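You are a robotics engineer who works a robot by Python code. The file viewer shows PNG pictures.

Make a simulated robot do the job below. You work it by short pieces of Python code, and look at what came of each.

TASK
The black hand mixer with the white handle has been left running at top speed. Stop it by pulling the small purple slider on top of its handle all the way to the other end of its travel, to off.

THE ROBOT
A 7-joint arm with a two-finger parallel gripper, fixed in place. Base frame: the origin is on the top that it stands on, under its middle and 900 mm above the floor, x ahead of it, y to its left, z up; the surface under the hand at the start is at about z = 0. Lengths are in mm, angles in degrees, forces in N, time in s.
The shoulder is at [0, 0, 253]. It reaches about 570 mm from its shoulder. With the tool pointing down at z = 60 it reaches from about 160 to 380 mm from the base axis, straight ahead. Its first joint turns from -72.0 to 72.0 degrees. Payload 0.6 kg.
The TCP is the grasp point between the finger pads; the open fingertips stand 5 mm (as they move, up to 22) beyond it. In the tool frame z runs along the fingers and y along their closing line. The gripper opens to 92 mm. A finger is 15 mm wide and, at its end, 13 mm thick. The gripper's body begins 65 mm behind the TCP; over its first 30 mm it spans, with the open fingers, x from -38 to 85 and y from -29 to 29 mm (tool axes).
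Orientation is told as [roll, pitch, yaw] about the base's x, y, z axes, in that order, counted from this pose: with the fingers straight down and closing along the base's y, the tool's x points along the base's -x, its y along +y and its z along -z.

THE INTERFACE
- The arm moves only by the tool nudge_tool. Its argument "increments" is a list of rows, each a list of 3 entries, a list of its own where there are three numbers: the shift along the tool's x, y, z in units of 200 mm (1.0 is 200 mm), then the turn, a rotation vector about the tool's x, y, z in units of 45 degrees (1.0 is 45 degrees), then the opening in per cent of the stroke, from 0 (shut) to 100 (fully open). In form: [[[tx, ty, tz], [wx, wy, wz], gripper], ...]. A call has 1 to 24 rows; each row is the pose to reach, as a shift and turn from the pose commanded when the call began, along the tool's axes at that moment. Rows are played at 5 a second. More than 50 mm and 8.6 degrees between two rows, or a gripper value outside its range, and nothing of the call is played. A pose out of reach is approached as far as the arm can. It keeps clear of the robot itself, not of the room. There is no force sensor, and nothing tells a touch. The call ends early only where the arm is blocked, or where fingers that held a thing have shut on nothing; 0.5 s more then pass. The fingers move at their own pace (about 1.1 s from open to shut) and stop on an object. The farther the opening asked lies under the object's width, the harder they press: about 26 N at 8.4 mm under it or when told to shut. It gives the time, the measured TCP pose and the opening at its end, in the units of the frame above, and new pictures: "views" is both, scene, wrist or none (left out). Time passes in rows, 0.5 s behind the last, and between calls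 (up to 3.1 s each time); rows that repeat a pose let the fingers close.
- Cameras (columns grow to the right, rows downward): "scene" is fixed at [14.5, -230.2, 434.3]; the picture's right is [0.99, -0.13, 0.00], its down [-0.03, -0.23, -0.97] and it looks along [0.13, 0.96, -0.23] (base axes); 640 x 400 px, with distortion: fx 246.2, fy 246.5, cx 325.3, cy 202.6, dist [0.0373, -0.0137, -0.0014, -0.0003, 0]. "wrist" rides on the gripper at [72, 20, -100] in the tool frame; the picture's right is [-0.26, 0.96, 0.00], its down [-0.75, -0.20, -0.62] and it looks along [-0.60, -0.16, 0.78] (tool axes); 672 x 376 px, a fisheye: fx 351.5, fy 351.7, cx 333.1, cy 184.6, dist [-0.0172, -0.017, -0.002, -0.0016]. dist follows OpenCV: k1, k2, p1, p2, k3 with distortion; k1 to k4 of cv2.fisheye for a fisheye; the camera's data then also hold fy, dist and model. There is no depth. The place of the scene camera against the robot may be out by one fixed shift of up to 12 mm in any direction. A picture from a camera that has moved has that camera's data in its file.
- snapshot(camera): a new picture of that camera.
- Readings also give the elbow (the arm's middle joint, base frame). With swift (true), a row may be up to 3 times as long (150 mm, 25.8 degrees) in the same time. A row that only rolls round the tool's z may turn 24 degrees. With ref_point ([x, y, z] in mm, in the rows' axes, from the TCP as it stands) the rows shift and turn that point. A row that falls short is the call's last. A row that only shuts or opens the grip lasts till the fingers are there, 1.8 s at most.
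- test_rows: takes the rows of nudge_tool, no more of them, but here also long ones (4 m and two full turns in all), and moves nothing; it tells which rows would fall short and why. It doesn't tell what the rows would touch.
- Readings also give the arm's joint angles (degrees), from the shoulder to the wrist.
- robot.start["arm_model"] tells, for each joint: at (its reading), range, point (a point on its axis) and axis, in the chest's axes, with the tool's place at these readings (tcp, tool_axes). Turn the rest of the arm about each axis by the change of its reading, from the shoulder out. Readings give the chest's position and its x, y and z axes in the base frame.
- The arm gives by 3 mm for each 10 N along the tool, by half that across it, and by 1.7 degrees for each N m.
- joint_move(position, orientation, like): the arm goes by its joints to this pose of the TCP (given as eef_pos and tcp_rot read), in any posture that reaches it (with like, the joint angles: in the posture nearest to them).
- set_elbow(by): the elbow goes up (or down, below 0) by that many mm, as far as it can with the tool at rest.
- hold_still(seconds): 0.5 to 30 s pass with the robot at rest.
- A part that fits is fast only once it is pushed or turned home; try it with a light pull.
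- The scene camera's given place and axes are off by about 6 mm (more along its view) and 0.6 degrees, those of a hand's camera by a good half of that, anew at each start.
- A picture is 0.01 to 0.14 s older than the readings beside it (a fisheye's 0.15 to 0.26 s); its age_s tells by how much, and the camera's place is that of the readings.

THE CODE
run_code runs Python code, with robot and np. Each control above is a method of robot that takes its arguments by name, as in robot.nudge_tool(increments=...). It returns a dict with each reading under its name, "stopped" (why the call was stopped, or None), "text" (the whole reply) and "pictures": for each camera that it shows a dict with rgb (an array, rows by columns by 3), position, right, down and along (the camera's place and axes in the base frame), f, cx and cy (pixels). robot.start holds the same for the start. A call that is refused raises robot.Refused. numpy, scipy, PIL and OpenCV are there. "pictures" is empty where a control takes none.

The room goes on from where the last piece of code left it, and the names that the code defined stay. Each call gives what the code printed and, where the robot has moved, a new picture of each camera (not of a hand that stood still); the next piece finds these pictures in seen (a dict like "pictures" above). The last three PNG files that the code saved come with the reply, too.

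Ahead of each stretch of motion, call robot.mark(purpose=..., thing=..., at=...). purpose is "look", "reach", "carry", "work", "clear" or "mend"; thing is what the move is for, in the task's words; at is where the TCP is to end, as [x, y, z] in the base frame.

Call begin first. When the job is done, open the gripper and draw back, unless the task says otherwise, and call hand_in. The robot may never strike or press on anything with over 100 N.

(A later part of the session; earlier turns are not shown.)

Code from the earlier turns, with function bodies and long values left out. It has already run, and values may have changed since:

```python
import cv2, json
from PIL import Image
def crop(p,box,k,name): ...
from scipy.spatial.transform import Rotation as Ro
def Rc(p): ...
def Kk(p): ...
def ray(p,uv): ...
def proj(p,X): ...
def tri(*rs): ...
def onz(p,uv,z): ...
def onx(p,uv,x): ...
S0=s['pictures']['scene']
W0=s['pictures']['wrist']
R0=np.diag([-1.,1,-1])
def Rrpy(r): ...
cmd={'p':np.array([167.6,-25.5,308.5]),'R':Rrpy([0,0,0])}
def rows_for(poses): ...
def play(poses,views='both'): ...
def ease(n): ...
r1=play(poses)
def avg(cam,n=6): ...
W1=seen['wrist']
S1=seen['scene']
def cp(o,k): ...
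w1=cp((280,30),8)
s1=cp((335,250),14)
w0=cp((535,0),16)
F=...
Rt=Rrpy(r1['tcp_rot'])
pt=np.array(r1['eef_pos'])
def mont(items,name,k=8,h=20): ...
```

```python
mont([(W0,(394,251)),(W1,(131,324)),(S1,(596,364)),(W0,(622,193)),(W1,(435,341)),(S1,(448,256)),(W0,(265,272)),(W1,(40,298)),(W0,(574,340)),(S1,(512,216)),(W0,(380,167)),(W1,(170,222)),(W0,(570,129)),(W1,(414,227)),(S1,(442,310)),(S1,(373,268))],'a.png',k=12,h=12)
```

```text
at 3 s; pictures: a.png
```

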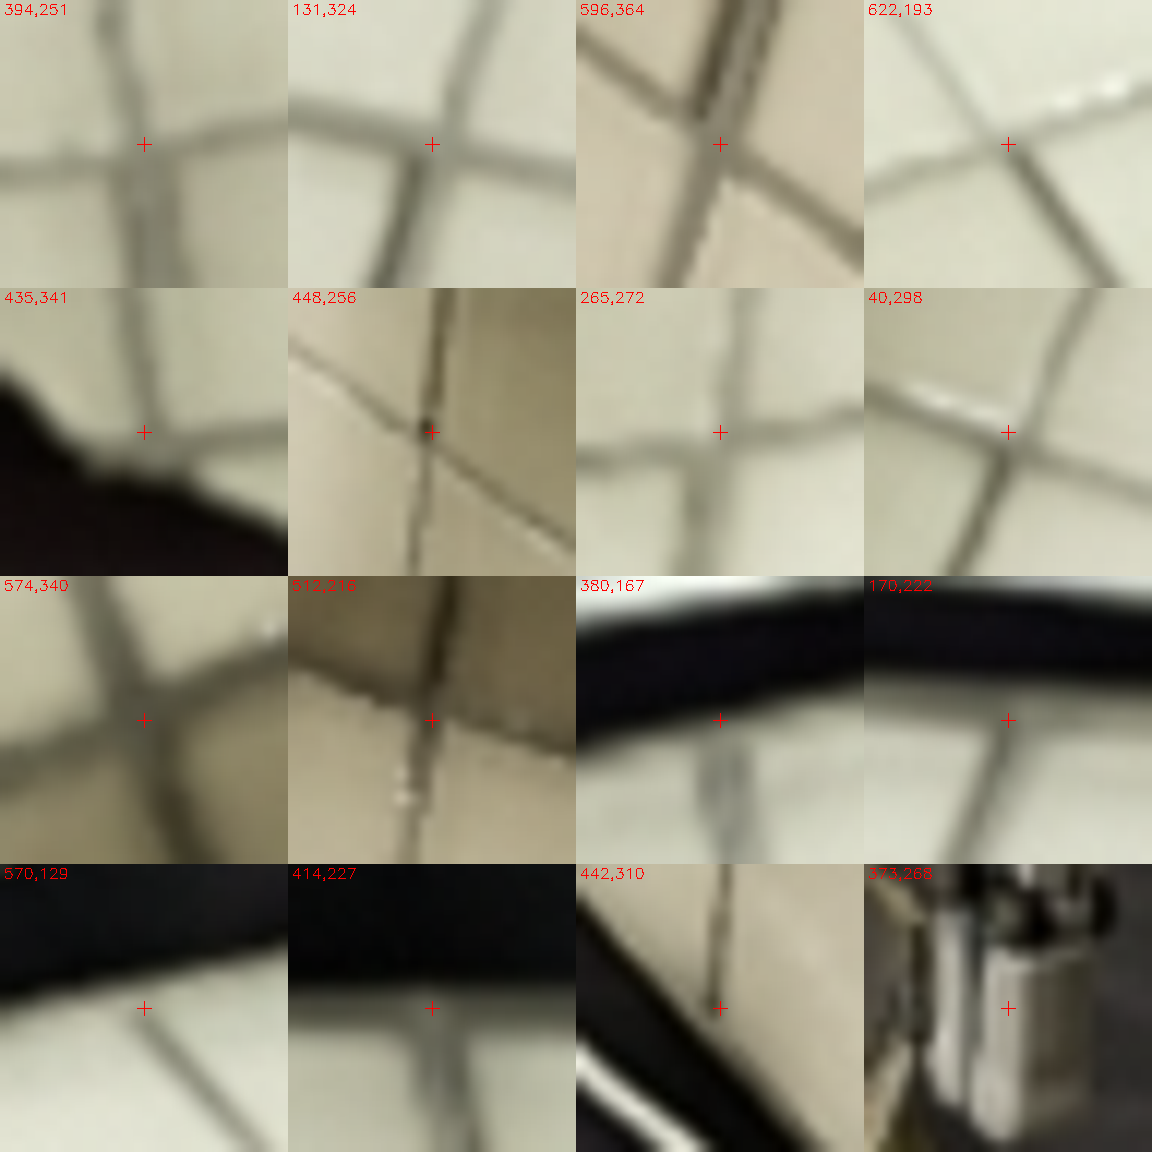

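```python
from scipy.optimize import least_squares
e_=lambda x,y:(x-.5,y-.5)
F.update({'t1':dict(W0=e_(393.7,251.9),W1=e_(131.1,324.1),S=e_(595.6,363.9)),
't2':dict(W0=e_(621.7,193.1),W1=e_(435.8,342.3),S=e_(447.5,256.4)),
't3':dict(W0=e_(265,273),W1=e_(40.5,299.1)),
't4':dict(W0=e_(573.8,339.8),S=e_(511.7,215.5)),
'tray':dict(W1=e_(511.7,127),W0=e_(612.5,36.7)),
'btn':dict(W1=e_(380+294/4,468/4),W0=e_(512+427/6,199/6))})
# nominal mount
Rm=Rrpy([0,0,0]).T@Rc(W0); tm=np.array([72,20,-100.])
def toolpose(W):
    R=Rc(W)@Rm.T; return np.array(W['position'])-R@tm,R
print(toolpose(W0)[0],toolpose(W1)[0],Ro.from_matrix(toolpose(W1)[1]@R0).as_euler('xyz',degrees=True))
WS={'W0':W0,'W1':W1}
# finger observations: (camera, tool pose, point(g), uv)
FO=[('W0','W0',lambda g:[g[0],-46-g[1],g[2]],e_(155.1,265.9)),('W0','W0',lambda g:[g[0],46+g[1],g[2]],e_(528.4,195.75)),
('W1','W1',lambda g:[g[0],-g[1],g[2]+g[3]],e_(293.75,204.25)),('W1','W1',lambda g:[g[0],g[1],g[2]+g[3]],e_(351.75,191.9)),
('S','W0',lambda g:[g[0],-46-g[1],g[2]],e_(481.5,263)),('S','W0',lambda g:[g[0],46+g[1],g[2]],e_(411.5,218.7)),
('W0','W0',lambda g:[g[4],-46,g[5]],e_(209.4,185.6)),('W0','W0',lambda g:[g[4],46,g[5]],e_(456.5,129)),
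('S','W0',lambda g:[g[4],46,g[5]],e_(413,252.5)),('S','W0',lambda g:[-g[4],46,g[5]],e_(425.2,251.9)),('S','W0',lambda g:[g[4],-46,g[5]],e_(467.6,301.1)),
('W1','W1',lambda g:[g[4],0,g[5]+g[3]],w1(362,822)),('S','W1',lambda g:[g[4],0,g[5]+g[3]],s1(484,370))]
def cams(x):
    out={};tp={}
    def mk(b,p,R):
        d=dict(b);d.update(position=p,right=R[:,0],down=R[:,1],along=R[:,2]);return d
    rv=lambda v:Ro.from_rotvec(v,degrees=True).as_matrix()
    out['S']=mk(S0,S0['position']+x[:3],rv(x[3:6])@Rc(S0))
    for i,(k,W) in enumerate(WS.items()):
        p,R=toolpose(W);e=x[18+6*i:24+6*i];p=p+e[:3];R=rv(e[3:])@R;tp[k]=(p,R)
        out[k]=mk(W,p+R@(tm+x[6:9]),R@rv(x[9:12])@Rm)
    return out,tp
def solve():
    n=18+6*len(WS);keys=list(F)
    c0,_=cams(np.zeros(n))
    x0=np.r_[np.zeros(12),[12,7,-28,17,7.5,5],np.zeros(n-18),np.concatenate([tri(*[ray(c0[c],uv) for c,uv in F[k].items()])[0] for k in keys])]
    def res(x):
        c,tp=cams(x);g=x[12:18]
        r=[x[:3]/7,x[3:6]/.5,x[6:9]/2,x[9:12]/.3,[(g[4]-7.5)/.7,(g[5]-5)/.7]]
        for i in range(len(WS)): r+= [x[18+6*i:21+6*i]/.5,x[21+6*i:24+6*i]/.12]
        for cam,t,f,uv in FO: r.append((proj(c[cam],tp[t][0]+tp[t][1]@f(g))[0]-uv)/.6)
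        for i,k in enumerate(keys):
            X=x[n+3*i:n+3*i+3]
            for cam,uv in F[k].items(): r.append((proj(c[cam],X)[0]-uv)/.5)
        return np.concatenate(r)
    o=least_squares(res,x0);x=o.x;sd=np.sqrt(np.diag(np.linalg.inv(o.jac.T@o.jac)))
    print('cost',o.cost,len(o.fun)-len(x),np.abs(o.fun).max());print('scene',x[:6],'wrist',x[6:12]);print('fing',x[12:18],sd[12:18]);print(x[18:n])
    P={k:x[n+3*i:n+3*i+3] for i,k in enumerate(keys)}
    for i,k in enumerate(keys): print(k,P[k],sd[n+3*i:n+3*i+3])
    return x,P
xs,P=solve()
```

```text
[167.4 -25.1 309.7] [168.92 184.6  201.46] [-0.06  0.13 17.03]
cost 11.796469982983233 47 2.481256690009553
scene [ 5.99 -2.9  -2.04 -0.38  0.05 -0.24] wrist [-0.04  0.95  4.96  0.01 -0.09  0.18]
fing [  8.64   8.87 -34.66  16.53   7.45   4.37] [0.43 0.13 0.72 0.25 0.35 0.66]
[ 0.01  0.14 -0.   -0.04  0.02  0.08 -0.04 -0.12  0.01  0.07 -0.03 -0.08]
1 [166.21 178.92 123.29] [0.86 0.61 1.4 ]
2 [181.31 184.04 120.38] [0.92 0.64 1.43]
0 [151.05 173.61 125.05] [0.85 0.6  1.6 ]
slotend [144.29 179.02 124.89] [0.83 0.6  1.64]
slotmeet [172.55 189.18 121.8 ] [0.89 0.64 1.46]
corner [174.11 187.03 130.17] [0.94 0.63 1.56]
top [178.39 191.3  129.8 ] [0.9  0.64 1.43]
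t1 [397.98 -18.67 154.88] [1.7  0.97 1.55]
t2 [396.66 289.05 155.66] [2.1  1.5  1.78]
t3 [ 399.39 -173.31  153.47] [2.79 1.89 2.17]
t4 [395.53 134.71 309.07] [3.04 1.81 1.54]
tray [250.77 377.28  -4.25] [2.73 3.78 5.11]
btn [237.12 300.32  11.81] [2.02 2.01 3.63]
at 3 s; pictures: none, as the robot has not moved
```

```python
yaw=19.5;ax=np.array([np.cos(np.radians(yaw)),np.sin(np.radians(yaw)),0]);lat=np.array([-ax[1],ax[0],0])
P0=cmd['p'].copy();P2=np.array([194.5,196.8,156.])
poses=[]
for u in ease(6):
    uh=min(1,u*1.2)
    p=P0+(P2-P0)*np.array([uh,uh,u]);poses.append((p,Rrpy([0,0,17+2.5*uh]),0))
robot.mark(purpose="reach",thing="purple slider on the hand mixer's handle",at=P2.tolist())
r2=play(poses)
```

```text
time: 4.8
eef_pos: [195.3, 197.6, 156.5]
tcp_rot: [0.1, 0.2, 19.5]
gripper_width: 0.1
joint angles: [-42.1, 25.1, 5.1, 94.5, 4.1, 60.6, 23.6]
elbow: [73.6, 69.1, 417.1]
joints allow a turn about the tool's z of: [190.0, -220.0]
chest position: [0.2, 0.5, 253.1]
chest axes: [[1.0, 0.0, 0.0], [0.0, 1.0, 0.0], [0.0, 0.0, 1.0]] None
at 5 s; pictures: scene, wrist
```

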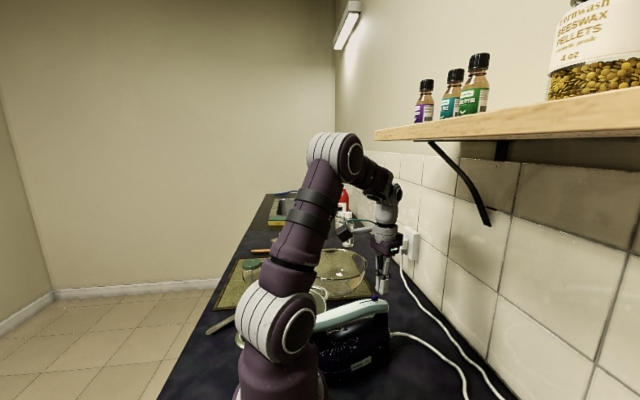

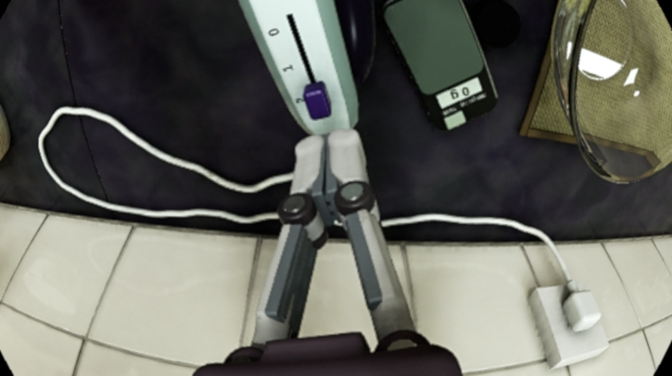

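```python
W2=seen['wrist'];S2=avg('scene');WS['W2']=W2
print(toolpose(W2)[0])
crop(W2,(255,5,375,155),8,'a.png')
crop(S2,(350,270,400,320),20,'b.png')
mont([(W2,(88,320)),(W2,(521,135)),(W2,(456,121)),(W2,(132,226))],'c.png',k=12,h=12)
```

```text
[194.01 197.31 157.56]
at 5 s; pictures: a.png, b.png, c.png
```

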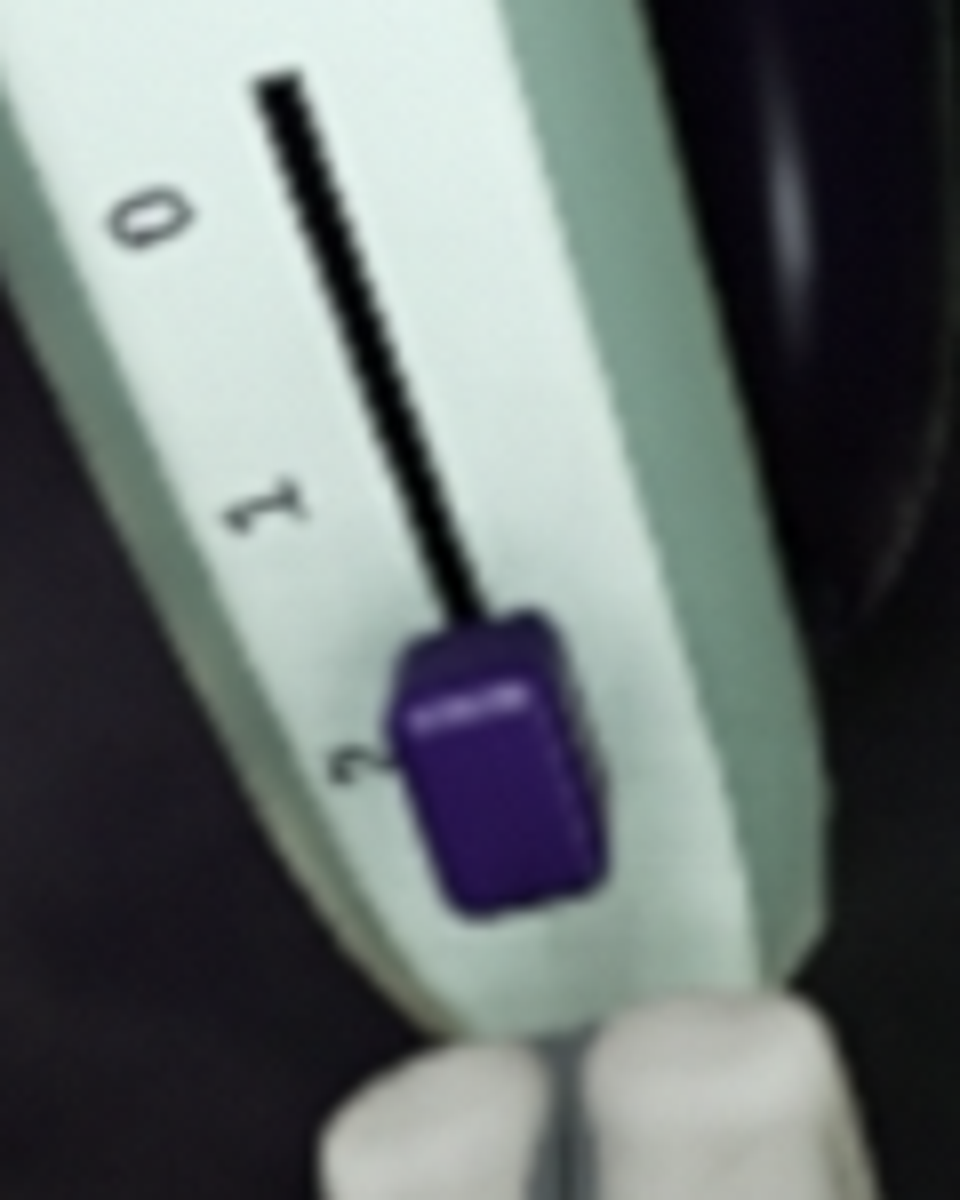

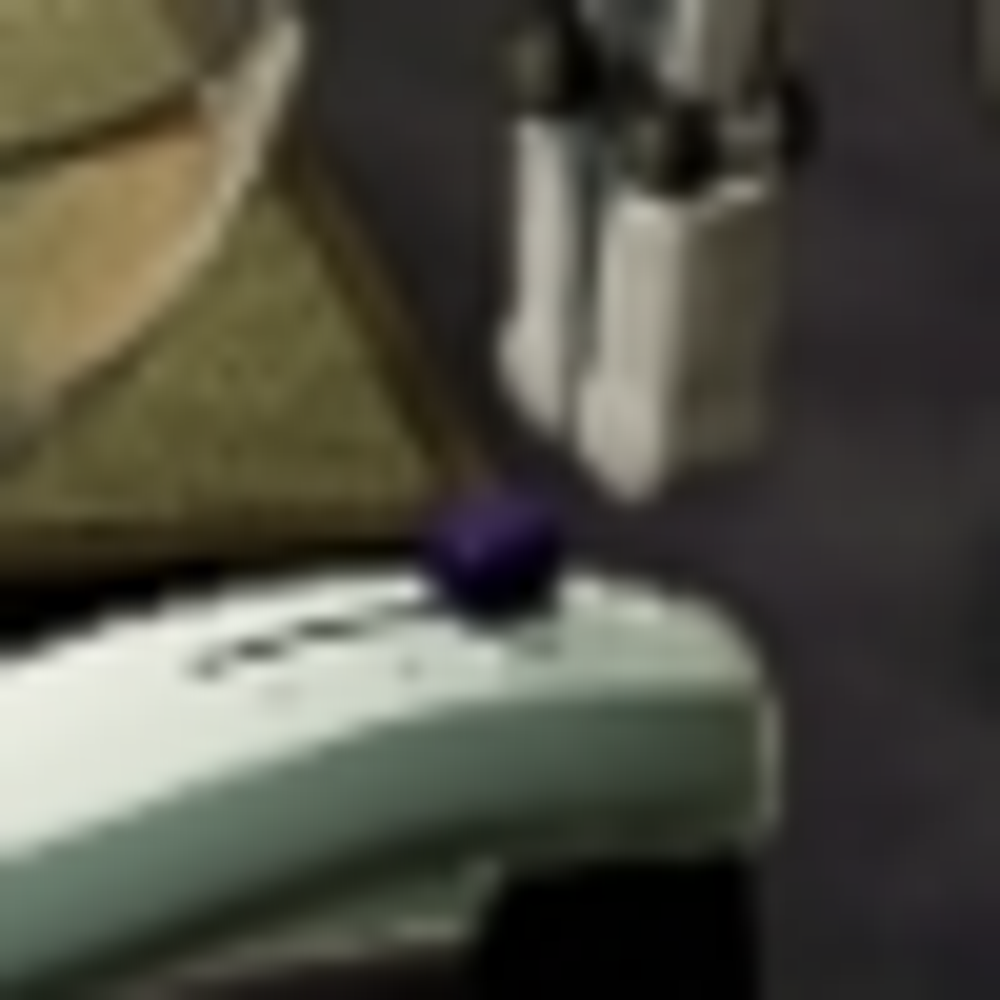

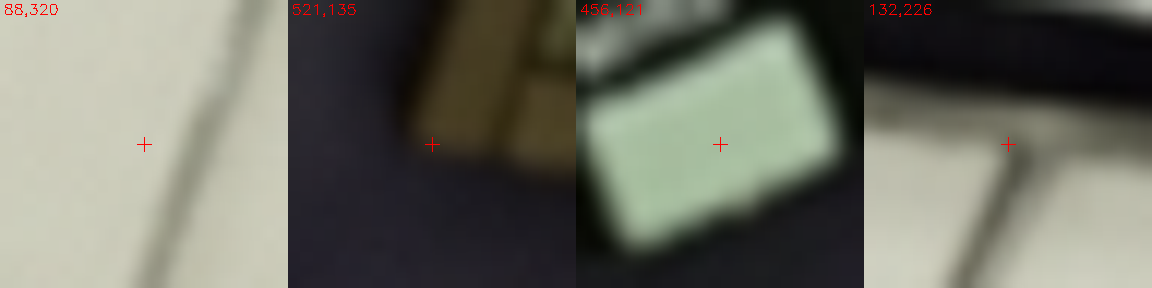

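```python
w2=cp((255,5),8);s2=cp((350,270),20)
for k,uv in {'0':(150,218),'1':(268,509),'2':(370,765),'slotend':(276,76),'slotmeet':(468,625),'corner':(415,720),'top':(500,800)}.items(): F[k]['W2']=w2(*uv)
F['tray']['W2']=e_(519,135.6);F['btn']['W2']=e_(455.4,120.3)
F['far']=dict(W2=w2(535,908),W1=w1(545,735),W0=w0(565,365))
FO.append(('S','W2',lambda g:[g[4],0,g[5]+g[3]],s2(566,447)))
xs,P=solve()
c,tp=cams(xs);g=xs[12:18]
tip=tp['W2'][0]+tp['W2'][1]@[g[4],0,g[5]+g[3]]
B=np.array([ax,lat,[0,0,1]])
for k in ['far','top','corner','slotmeet','2','1','0','slotend']: print(k,B@(P[k]-tip))
```

```text
cost 16.91327477675541 70 2.4751977002304413
scene [ 6.15 -2.73 -2.31 -0.34  0.04 -0.24] wrist [-0.04  0.94  4.95  0.01 -0.09  0.18]
fing [  8.62   8.87 -34.66  16.55   7.44   4.37] [0.42 0.13 0.72 0.25 0.35 0.66]
[-0.    0.17  0.02 -0.04  0.02  0.04  0.04 -0.27 -0.02  0.03 -0.1  -0.17
 -0.07  0.11  0.01  0.03  0.07  0.13]
1 [166.27 178.87 123.53] [0.67 0.43 1.2 ]
2 [181.34 184.03 120.54] [0.73 0.44 1.23]
0 [151.06 173.4  125.64] [0.65 0.43 1.37]
slotend [144.18 178.92 125.43] [0.63 0.43 1.41]
slotmeet [172.43 188.91 122.38] [0.7  0.44 1.26]
corner [174.11 186.85 130.56] [0.76 0.43 1.36]
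top [178.29 191.08 130.25] [0.73 0.43 1.24]
t1 [397.25 -18.77 155.51] [1.52 0.89 1.42]
t2 [396.09 288.25 156.3 ] [1.89 1.32 1.62]
t3 [ 398.15 -172.79  154.38] [2.6  1.8  2.03]
t4 [394.95 134.28 309.36] [2.98 1.77 1.45]
tray [250.4  374.71  -1.5 ] [2.48 3.42 4.71]
btn [236.86 299.34  13.22] [1.78 1.69 3.35]
far [184.28 193.18 129.62] [0.83 0.44 1.4 ]
far [-3.   -0.82 -7.05]
top [-9.35 -0.8  -6.43]
corner [-14.7   -3.39  -6.11]
slotmeet [-15.6   -0.89 -14.3 ]
2 [ -8.83  -8.46 -16.14]
1 [-24.75  -8.29 -13.15]
0 [-40.91  -8.37 -11.04]
slotend [-45.56  -0.88 -11.24]
at 5 s; pictures: none, as the robot has not moved
```

```python
Rw=Rrpy([0,0,yaw])
def at(a,z,l=-0.8): return P2+a*ax+l*lat+np.array([0,0,z])
def zz(a): return -12.5+max(0,(-a-3))*4/32
robot.mark(purpose="reach",thing="purple slider on the hand mixer's handle",at=at(0,-12.5).tolist())
r3=play([(at(0,z),Rw,0) for z in (-4,-9,-12.5)],views='wrist')
crop(r3['pictures']['wrist'],(245,0,385,150),6,'a.png')
robot.mark(purpose="work",thing="purple slider on the hand mixer's handle",at=at(-19,zz(-19)).tolist())
r4=play([(at(a,zz(a)),Rw,0) for a in (-2,-5,-8,-11,-14,-17,-19)])
crop(r4['pictures']['wrist'],(245,0,385,150),6,'b.png')
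crop(r4['pictures']['scene'],(350,270,400,320),20,'c.png')
```

```text
time: 5.9
eef_pos: [194.2, 196.9, 145.7]
tcp_rot: [0.1, 0.2, 19.5]
gripper_width: 0.1
joint angles: [-41.9, 26.6, 5.1, 96.2, 3.9, 57.3, 23.6]
elbow: [76.1, 73.8, 416.2]
joints allow a turn about the tool's z of: [180.0, -210.0]
chest position: [0.2, 0.5, 253.1]
chest axes: [[1.0, 0.0, 0.0], [0.0, 1.0, 0.0], [0.0, 0.0, 1.0]] None
time: 7.8
eef_pos: [177.7, 189.7, 145.8]
tcp_rot: [0.1, 0.2, 19.5]
gripper_width: 0.1
joint angles: [-42.3, 21.9, 6.4, 103.4, 3.9, 54.9, 25.6]
elbow: [65.4, 63.7, 421.3]
joints allow a turn about the tool's z of: [170.0, -210.0]
chest position: [0.2, 0.5, 253.1]
chest axes: [[1.0, 0.0, 0.0], [0.0, 1.0, 0.0], [0.0, 0.0, 1.0]] None
at 8 s; pictures: scene, wrist, a.png, b.png, c.png
```

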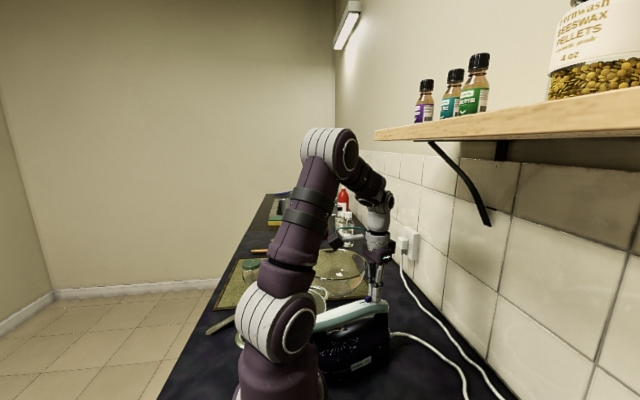

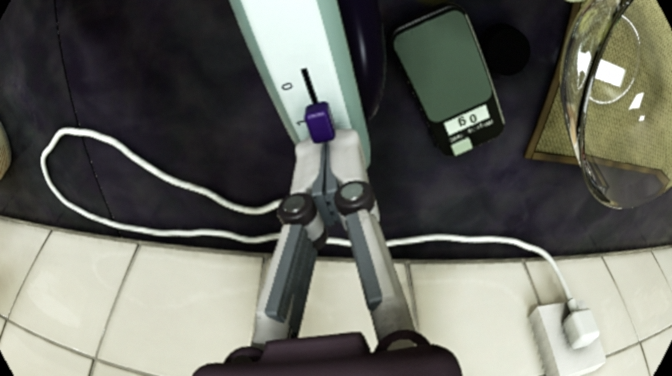

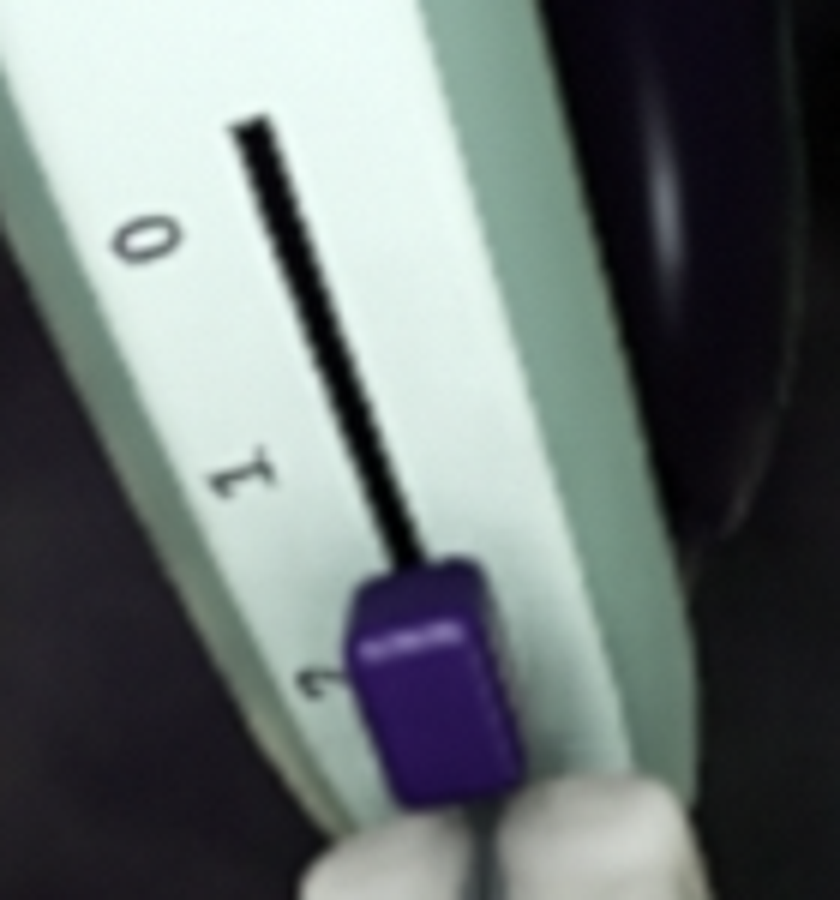

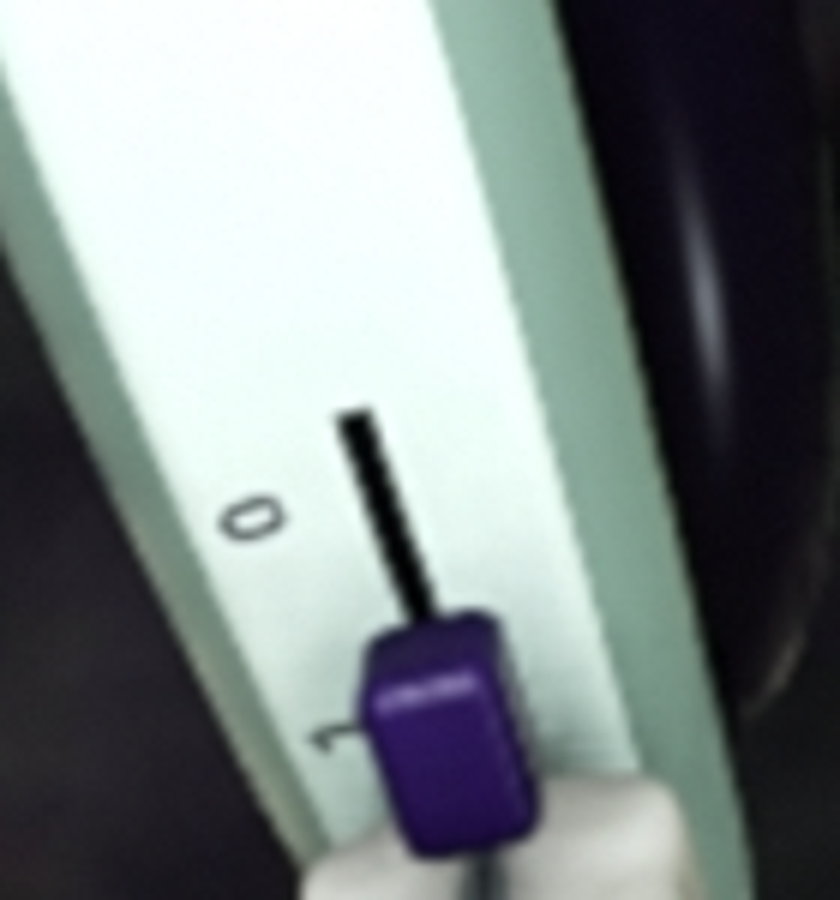

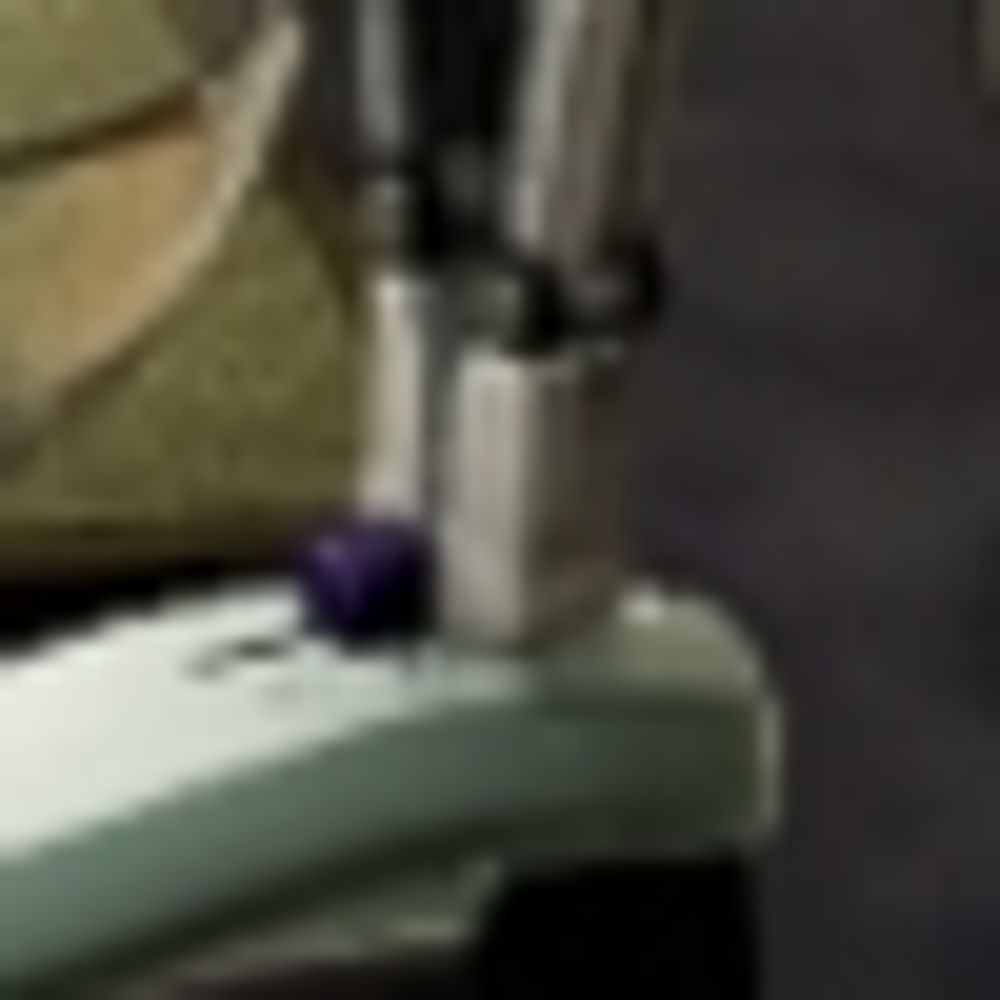

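```python
robot.mark(purpose="work",thing="purple slider on the hand mixer's handle",at=at(-36,zz(-36)).tolist())
r5=play([(at(a,zz(a)),Rw,0) for a in (-21,-24,-27,-30,-33,-35,-36)],views='none')
W5=robot.snapshot(camera='wrist')['pictures']['wrist'];S5=robot.snapshot(camera='scene')['pictures']['scene']
crop(W5,(245,20,385,170),6,'b.png')
crop(S5,(350,270,400,320),20,'c.png')
```

```text
time: 9.6
eef_pos: [161.3, 184.3, 149.2]
tcp_rot: [0.1, 0.1, 19.5]
gripper_width: 0.1
joint angles: [-42.8, 17.6, 7.7, 108.9, 3.7, 53.6, 27.7]
elbow: [57.1, 55.7, 428.5]
joints allow a turn about the tool's z of: [150.0, -200.0]
chest position: [0.2, 0.5, 253.1]
chest axes: [[1.0, 0.0, 0.0], [0.0, 1.0, 0.0], [0.0, 0.0, 1.0]] None
at 10 s; pictures: scene, wrist, b.png, c.png
```

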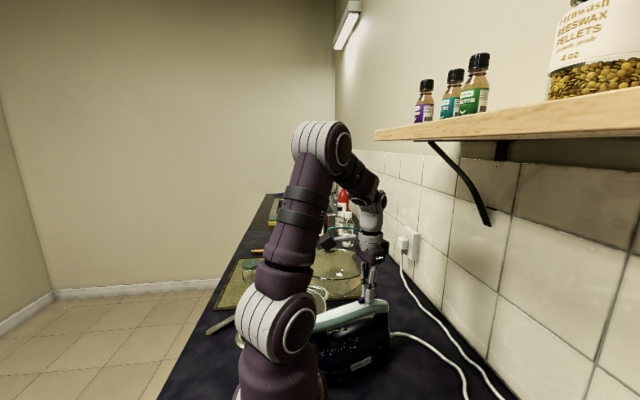

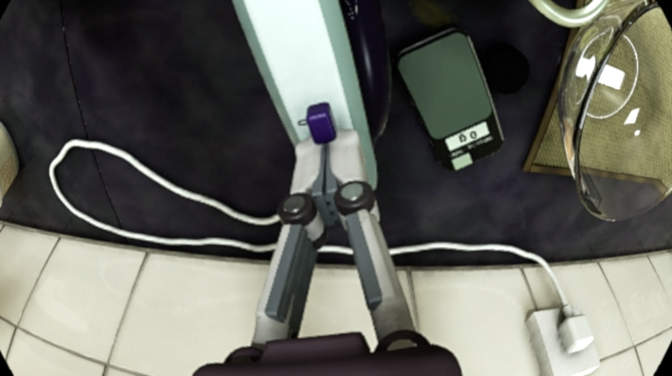

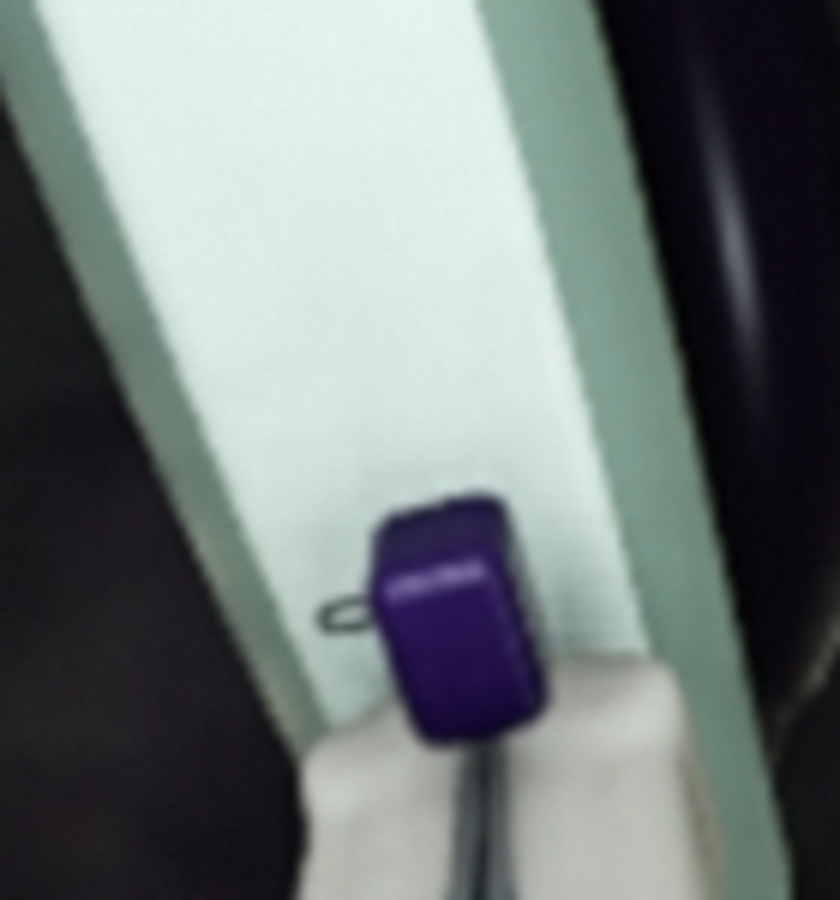

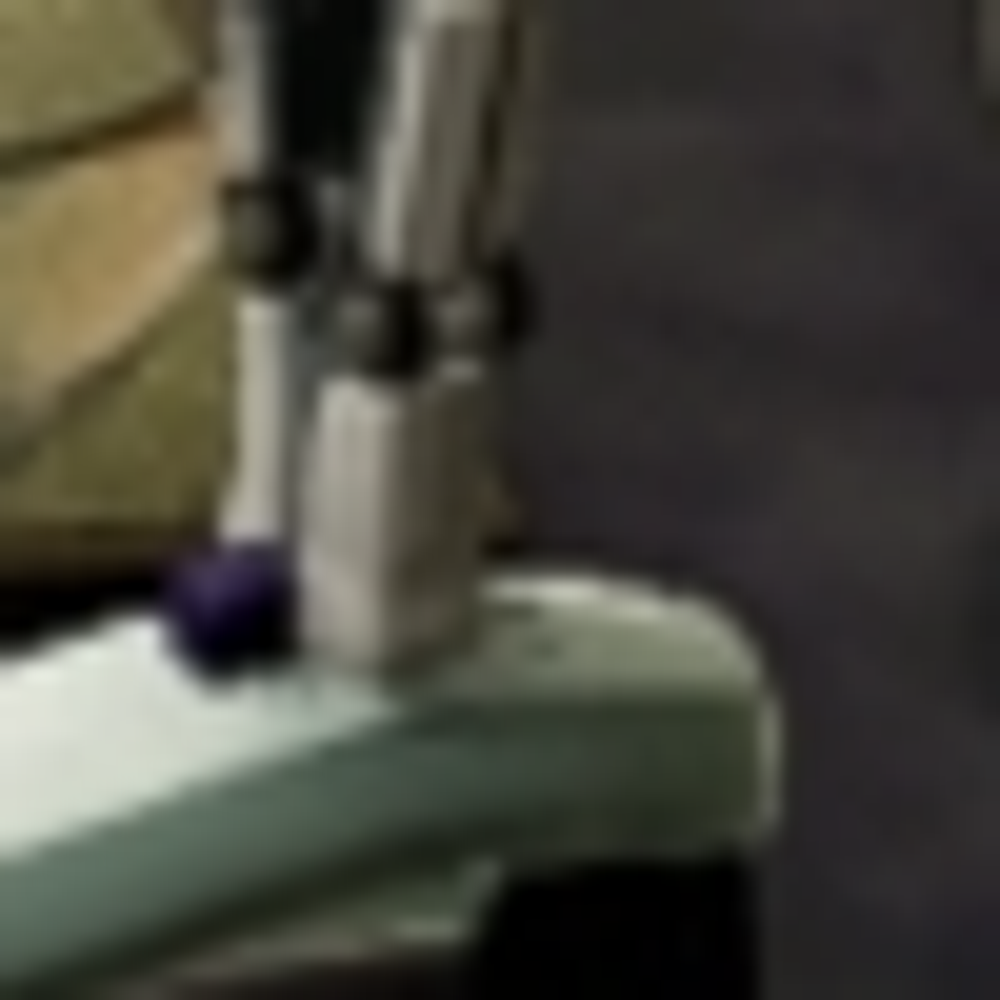

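```python
W5=seen['wrist'];WS['W5']=W5
w5=cp((245,20),6)
F['0']['W5']=w5(353,613)
F['top5']=dict(W5=w5(462,657),S=s2(230,577))
F['btn']['W5']=e_(461.5,161.5)
xs,P=solve();c,tp=cams(xs)
print('travel',B@(P['top5']-P['top']),'marks',B@(P['0']-P['2']))
print('slot end px',(proj(c['W5'],P['slotend'])+.5-[245,20])*6)
print(toolpose(W5)[0]-toolpose(W2)[0], at(-36,zz(-36))-P2)
S5=avg('scene')
def shift(a,b,box):
    x0,y0,x1,y1=box
    A=cv2.cvtColor(a['rgb'],cv2.COLOR_RGB2GRAY)[y0:y1,x0:x1].astype(np.float32);Bb=cv2.cvtColor(b['rgb'],cv2.COLOR_RGB2GRAY)[y0:y1,x0:x1].astype(np.float32)
    return cv2.findTransformECC(A,Bb,np.eye(2,3,dtype=np.float32),cv2.MOTION_TRANSLATION)[1][:,2]
print(shift(S2,S5,(376,302,396,320)),shift(S2,S5,(345,350,378,376)))
crop(W5,(290,92,350,152),14,'a.png')
```

```text
cost 21.510879107667748 75 2.4996687062050778
scene [ 6.38 -2.46 -2.53 -0.37  0.   -0.23] wrist [-0.03  1.    5.    0.04 -0.1   0.19]
fing [  8.62   8.88 -34.63  16.53   7.44   4.37] [0.42 0.13 0.72 0.25 0.35 0.66]
[ 0.03  0.1  -0.   -0.05  0.01  0.03  0.12 -0.64 -0.05 -0.02 -0.12 -0.2
  0.02 -0.34  0.01 -0.01  0.05  0.1  -0.21  0.89  0.06  0.07  0.04  0.07]
1 [166.35 178.4  123.66] [0.65 0.38 1.17]
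2 [181.4  183.54 120.69] [0.72 0.4  1.2 ]
0 [151.24 172.87 125.34] [0.64 0.36 1.26]
slotend [144.29 178.46 125.51] [0.61 0.38 1.38]
slotmeet [172.5  188.42 122.51] [0.69 0.39 1.23]
corner [174.17 186.37 130.71] [0.74 0.38 1.33]
top [178.36 190.6  130.37] [0.71 0.39 1.21]
t1 [396.8  -19.03 156.08] [1.5  0.88 1.39]
t2 [395.72 287.48 156.55] [1.87 1.28 1.57]
t3 [ 397.33 -172.53  155.32] [2.56 1.78 1.99]
t4 [394.59 133.96 309.43] [2.96 1.75 1.43]
tray [250.27 373.39  -0.8 ] [2.44 3.32 4.59]
btn [236.48 297.79  14.69] [1.63 1.46 2.83]
far [184.33 192.69 129.77] [0.81 0.39 1.37]
top5 [148.54 179.85 134.84] [0.82 0.4  1.41]
travel [-31.69  -0.18   4.47] marks [-32.     0.01   4.66]
slot end px [[447.15 522.44]]
[-32.62 -14.32  -9.03] [-33.67 -12.77  -8.38]
[ 0.46 -0.16] [ 0.01 -0.01]
at 10 s; pictures: a.png
```

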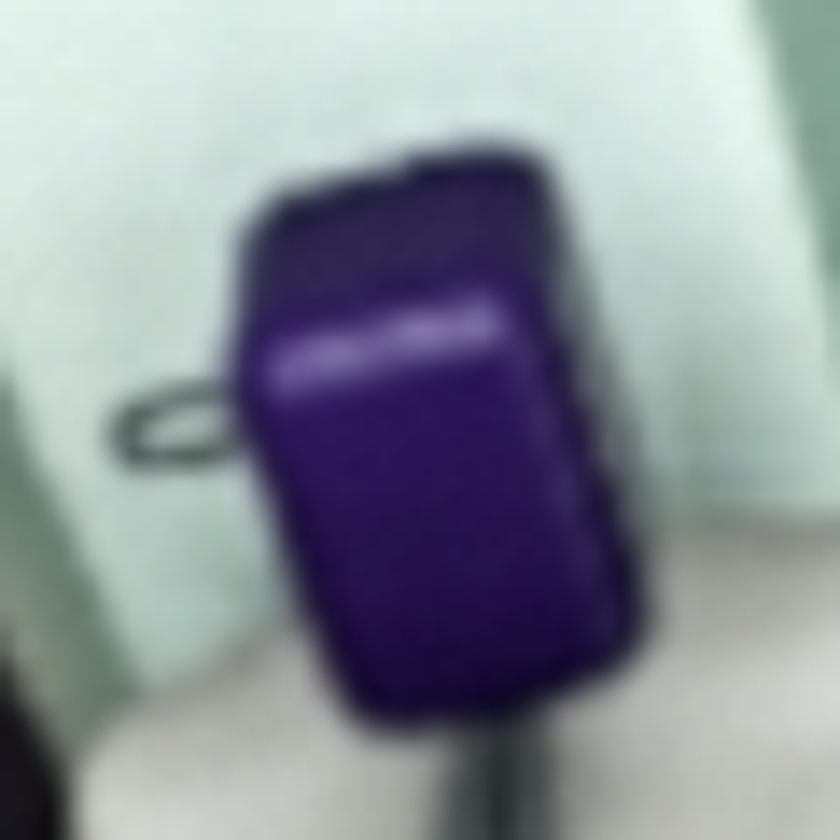

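```python
z0=zz(-36)
path=[(-34.5,z0+1.5,0),(-33,z0+7,0),(-32,z0+17,20),(-32,z0+30,50),(-32,z0+43,80),(-32,z0+53,100),(-32,z0+59,100),(-32,z0+61,100)]
robot.mark(purpose="clear",thing="purple slider on the hand mixer's handle",at=at(*path[-1][:2]).tolist())
r6=play([(at(a,z),Rw,g_) for a,z,g_ in path],views='none')
W6=robot.snapshot(camera='wrist')['pictures']['wrist'];S6=avg('scene')
crop(W6,(260,10,400,160),6,'b.png')
crop(S6,(270,240,430,400),6,'c.png')
print(shift(S0,S6,(376,302,396,320)),shift(S0,S6,(345,350,378,376)))
```

```text
time: 11.5
eef_pos: [164.8, 185.0, 210.4]
tcp_rot: [0.1, 0.1, 19.5]
gripper_width: 92.1
joint angles: [-42.5, 11.8, 7.7, 97.4, 4.3, 70.9, 26.5]
elbow: [44.9, 41.9, 435.1]
joints allow a turn about the tool's z of: [190.0, -210.0]
chest position: [0.2, 0.5, 253.1]
chest axes: [[1.0, 0.0, 0.0], [0.0, 1.0, 0.0], [0.0, 0.0, 1.0]] None
[-0.16 -0.02] [0.03 0.02]
at 12 s; pictures: scene, wrist, b.png, c.png
```

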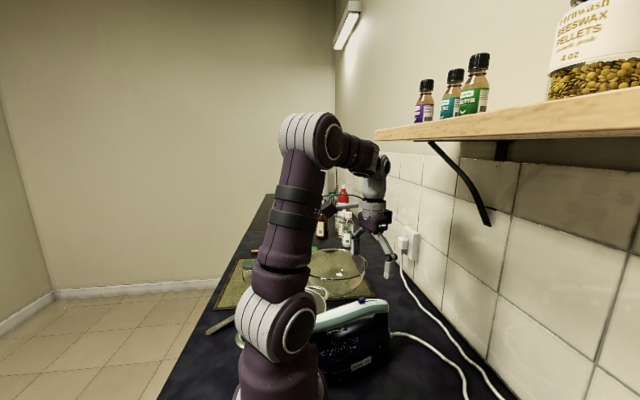

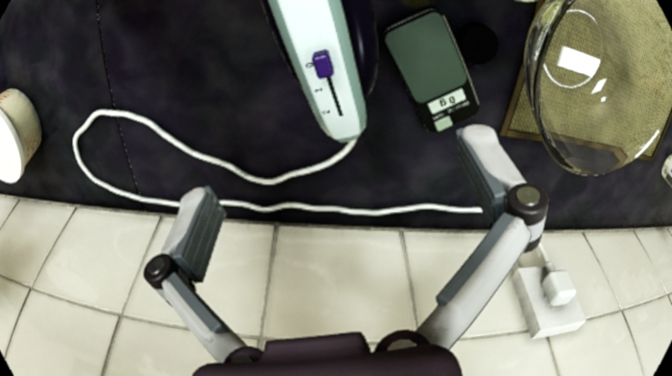

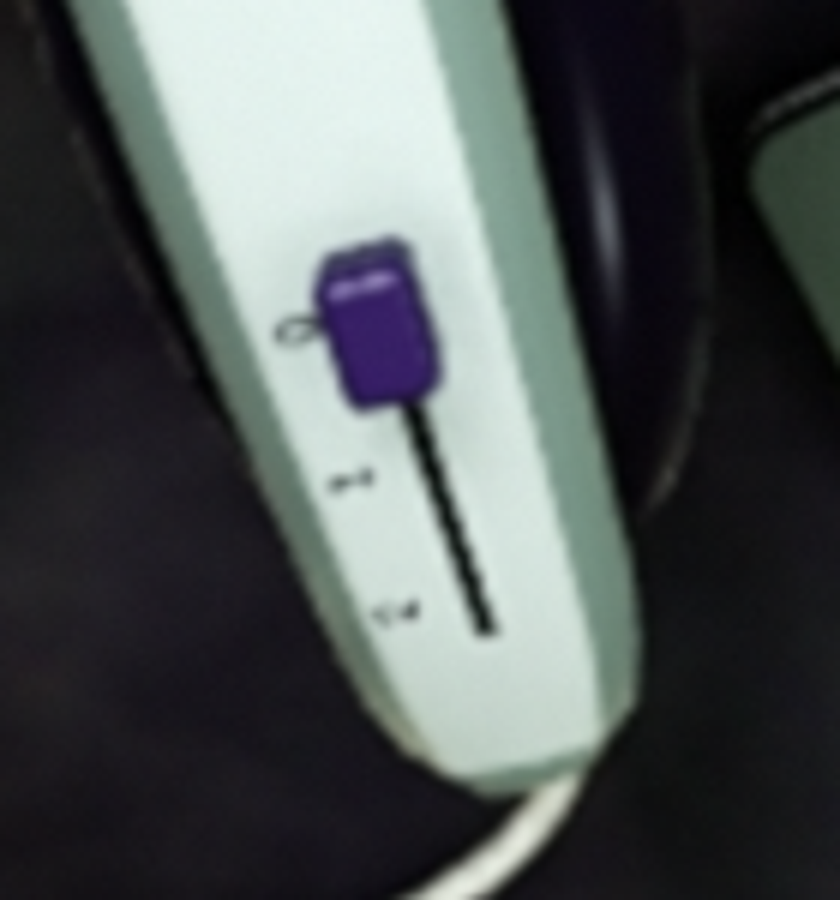

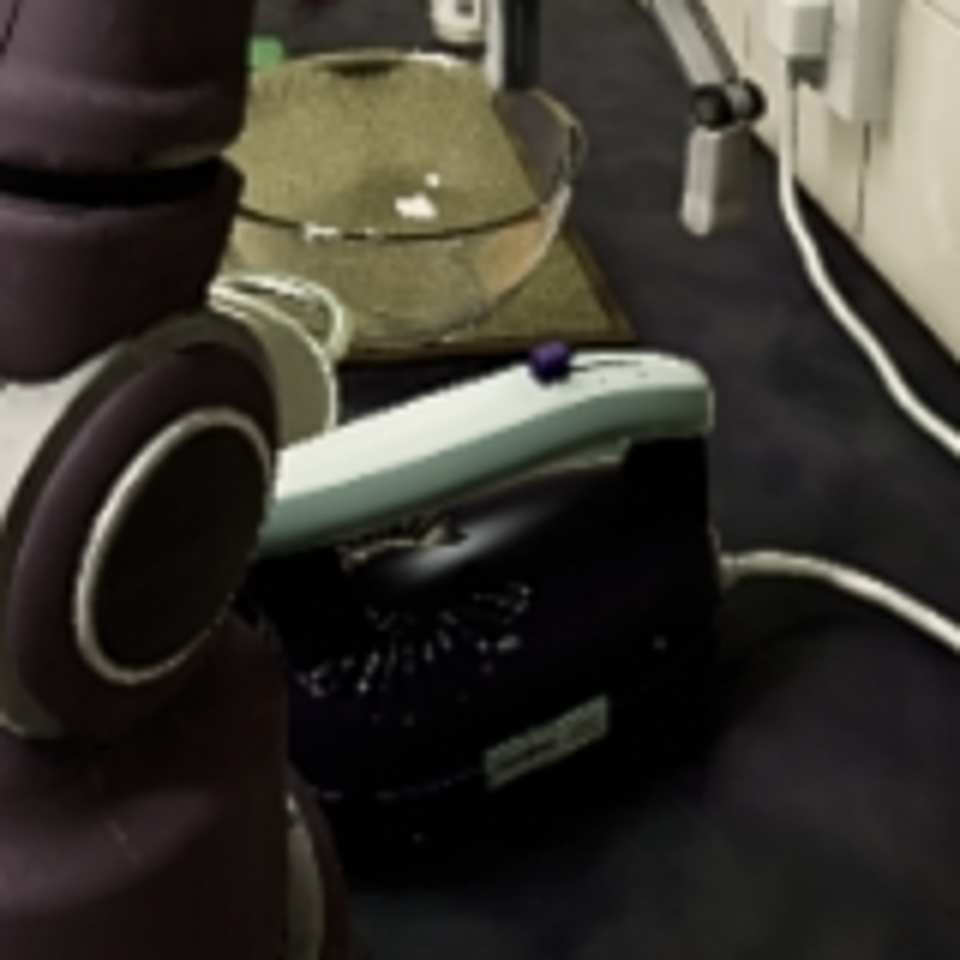

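Request:
hand_in()

```text
Handed in.
```

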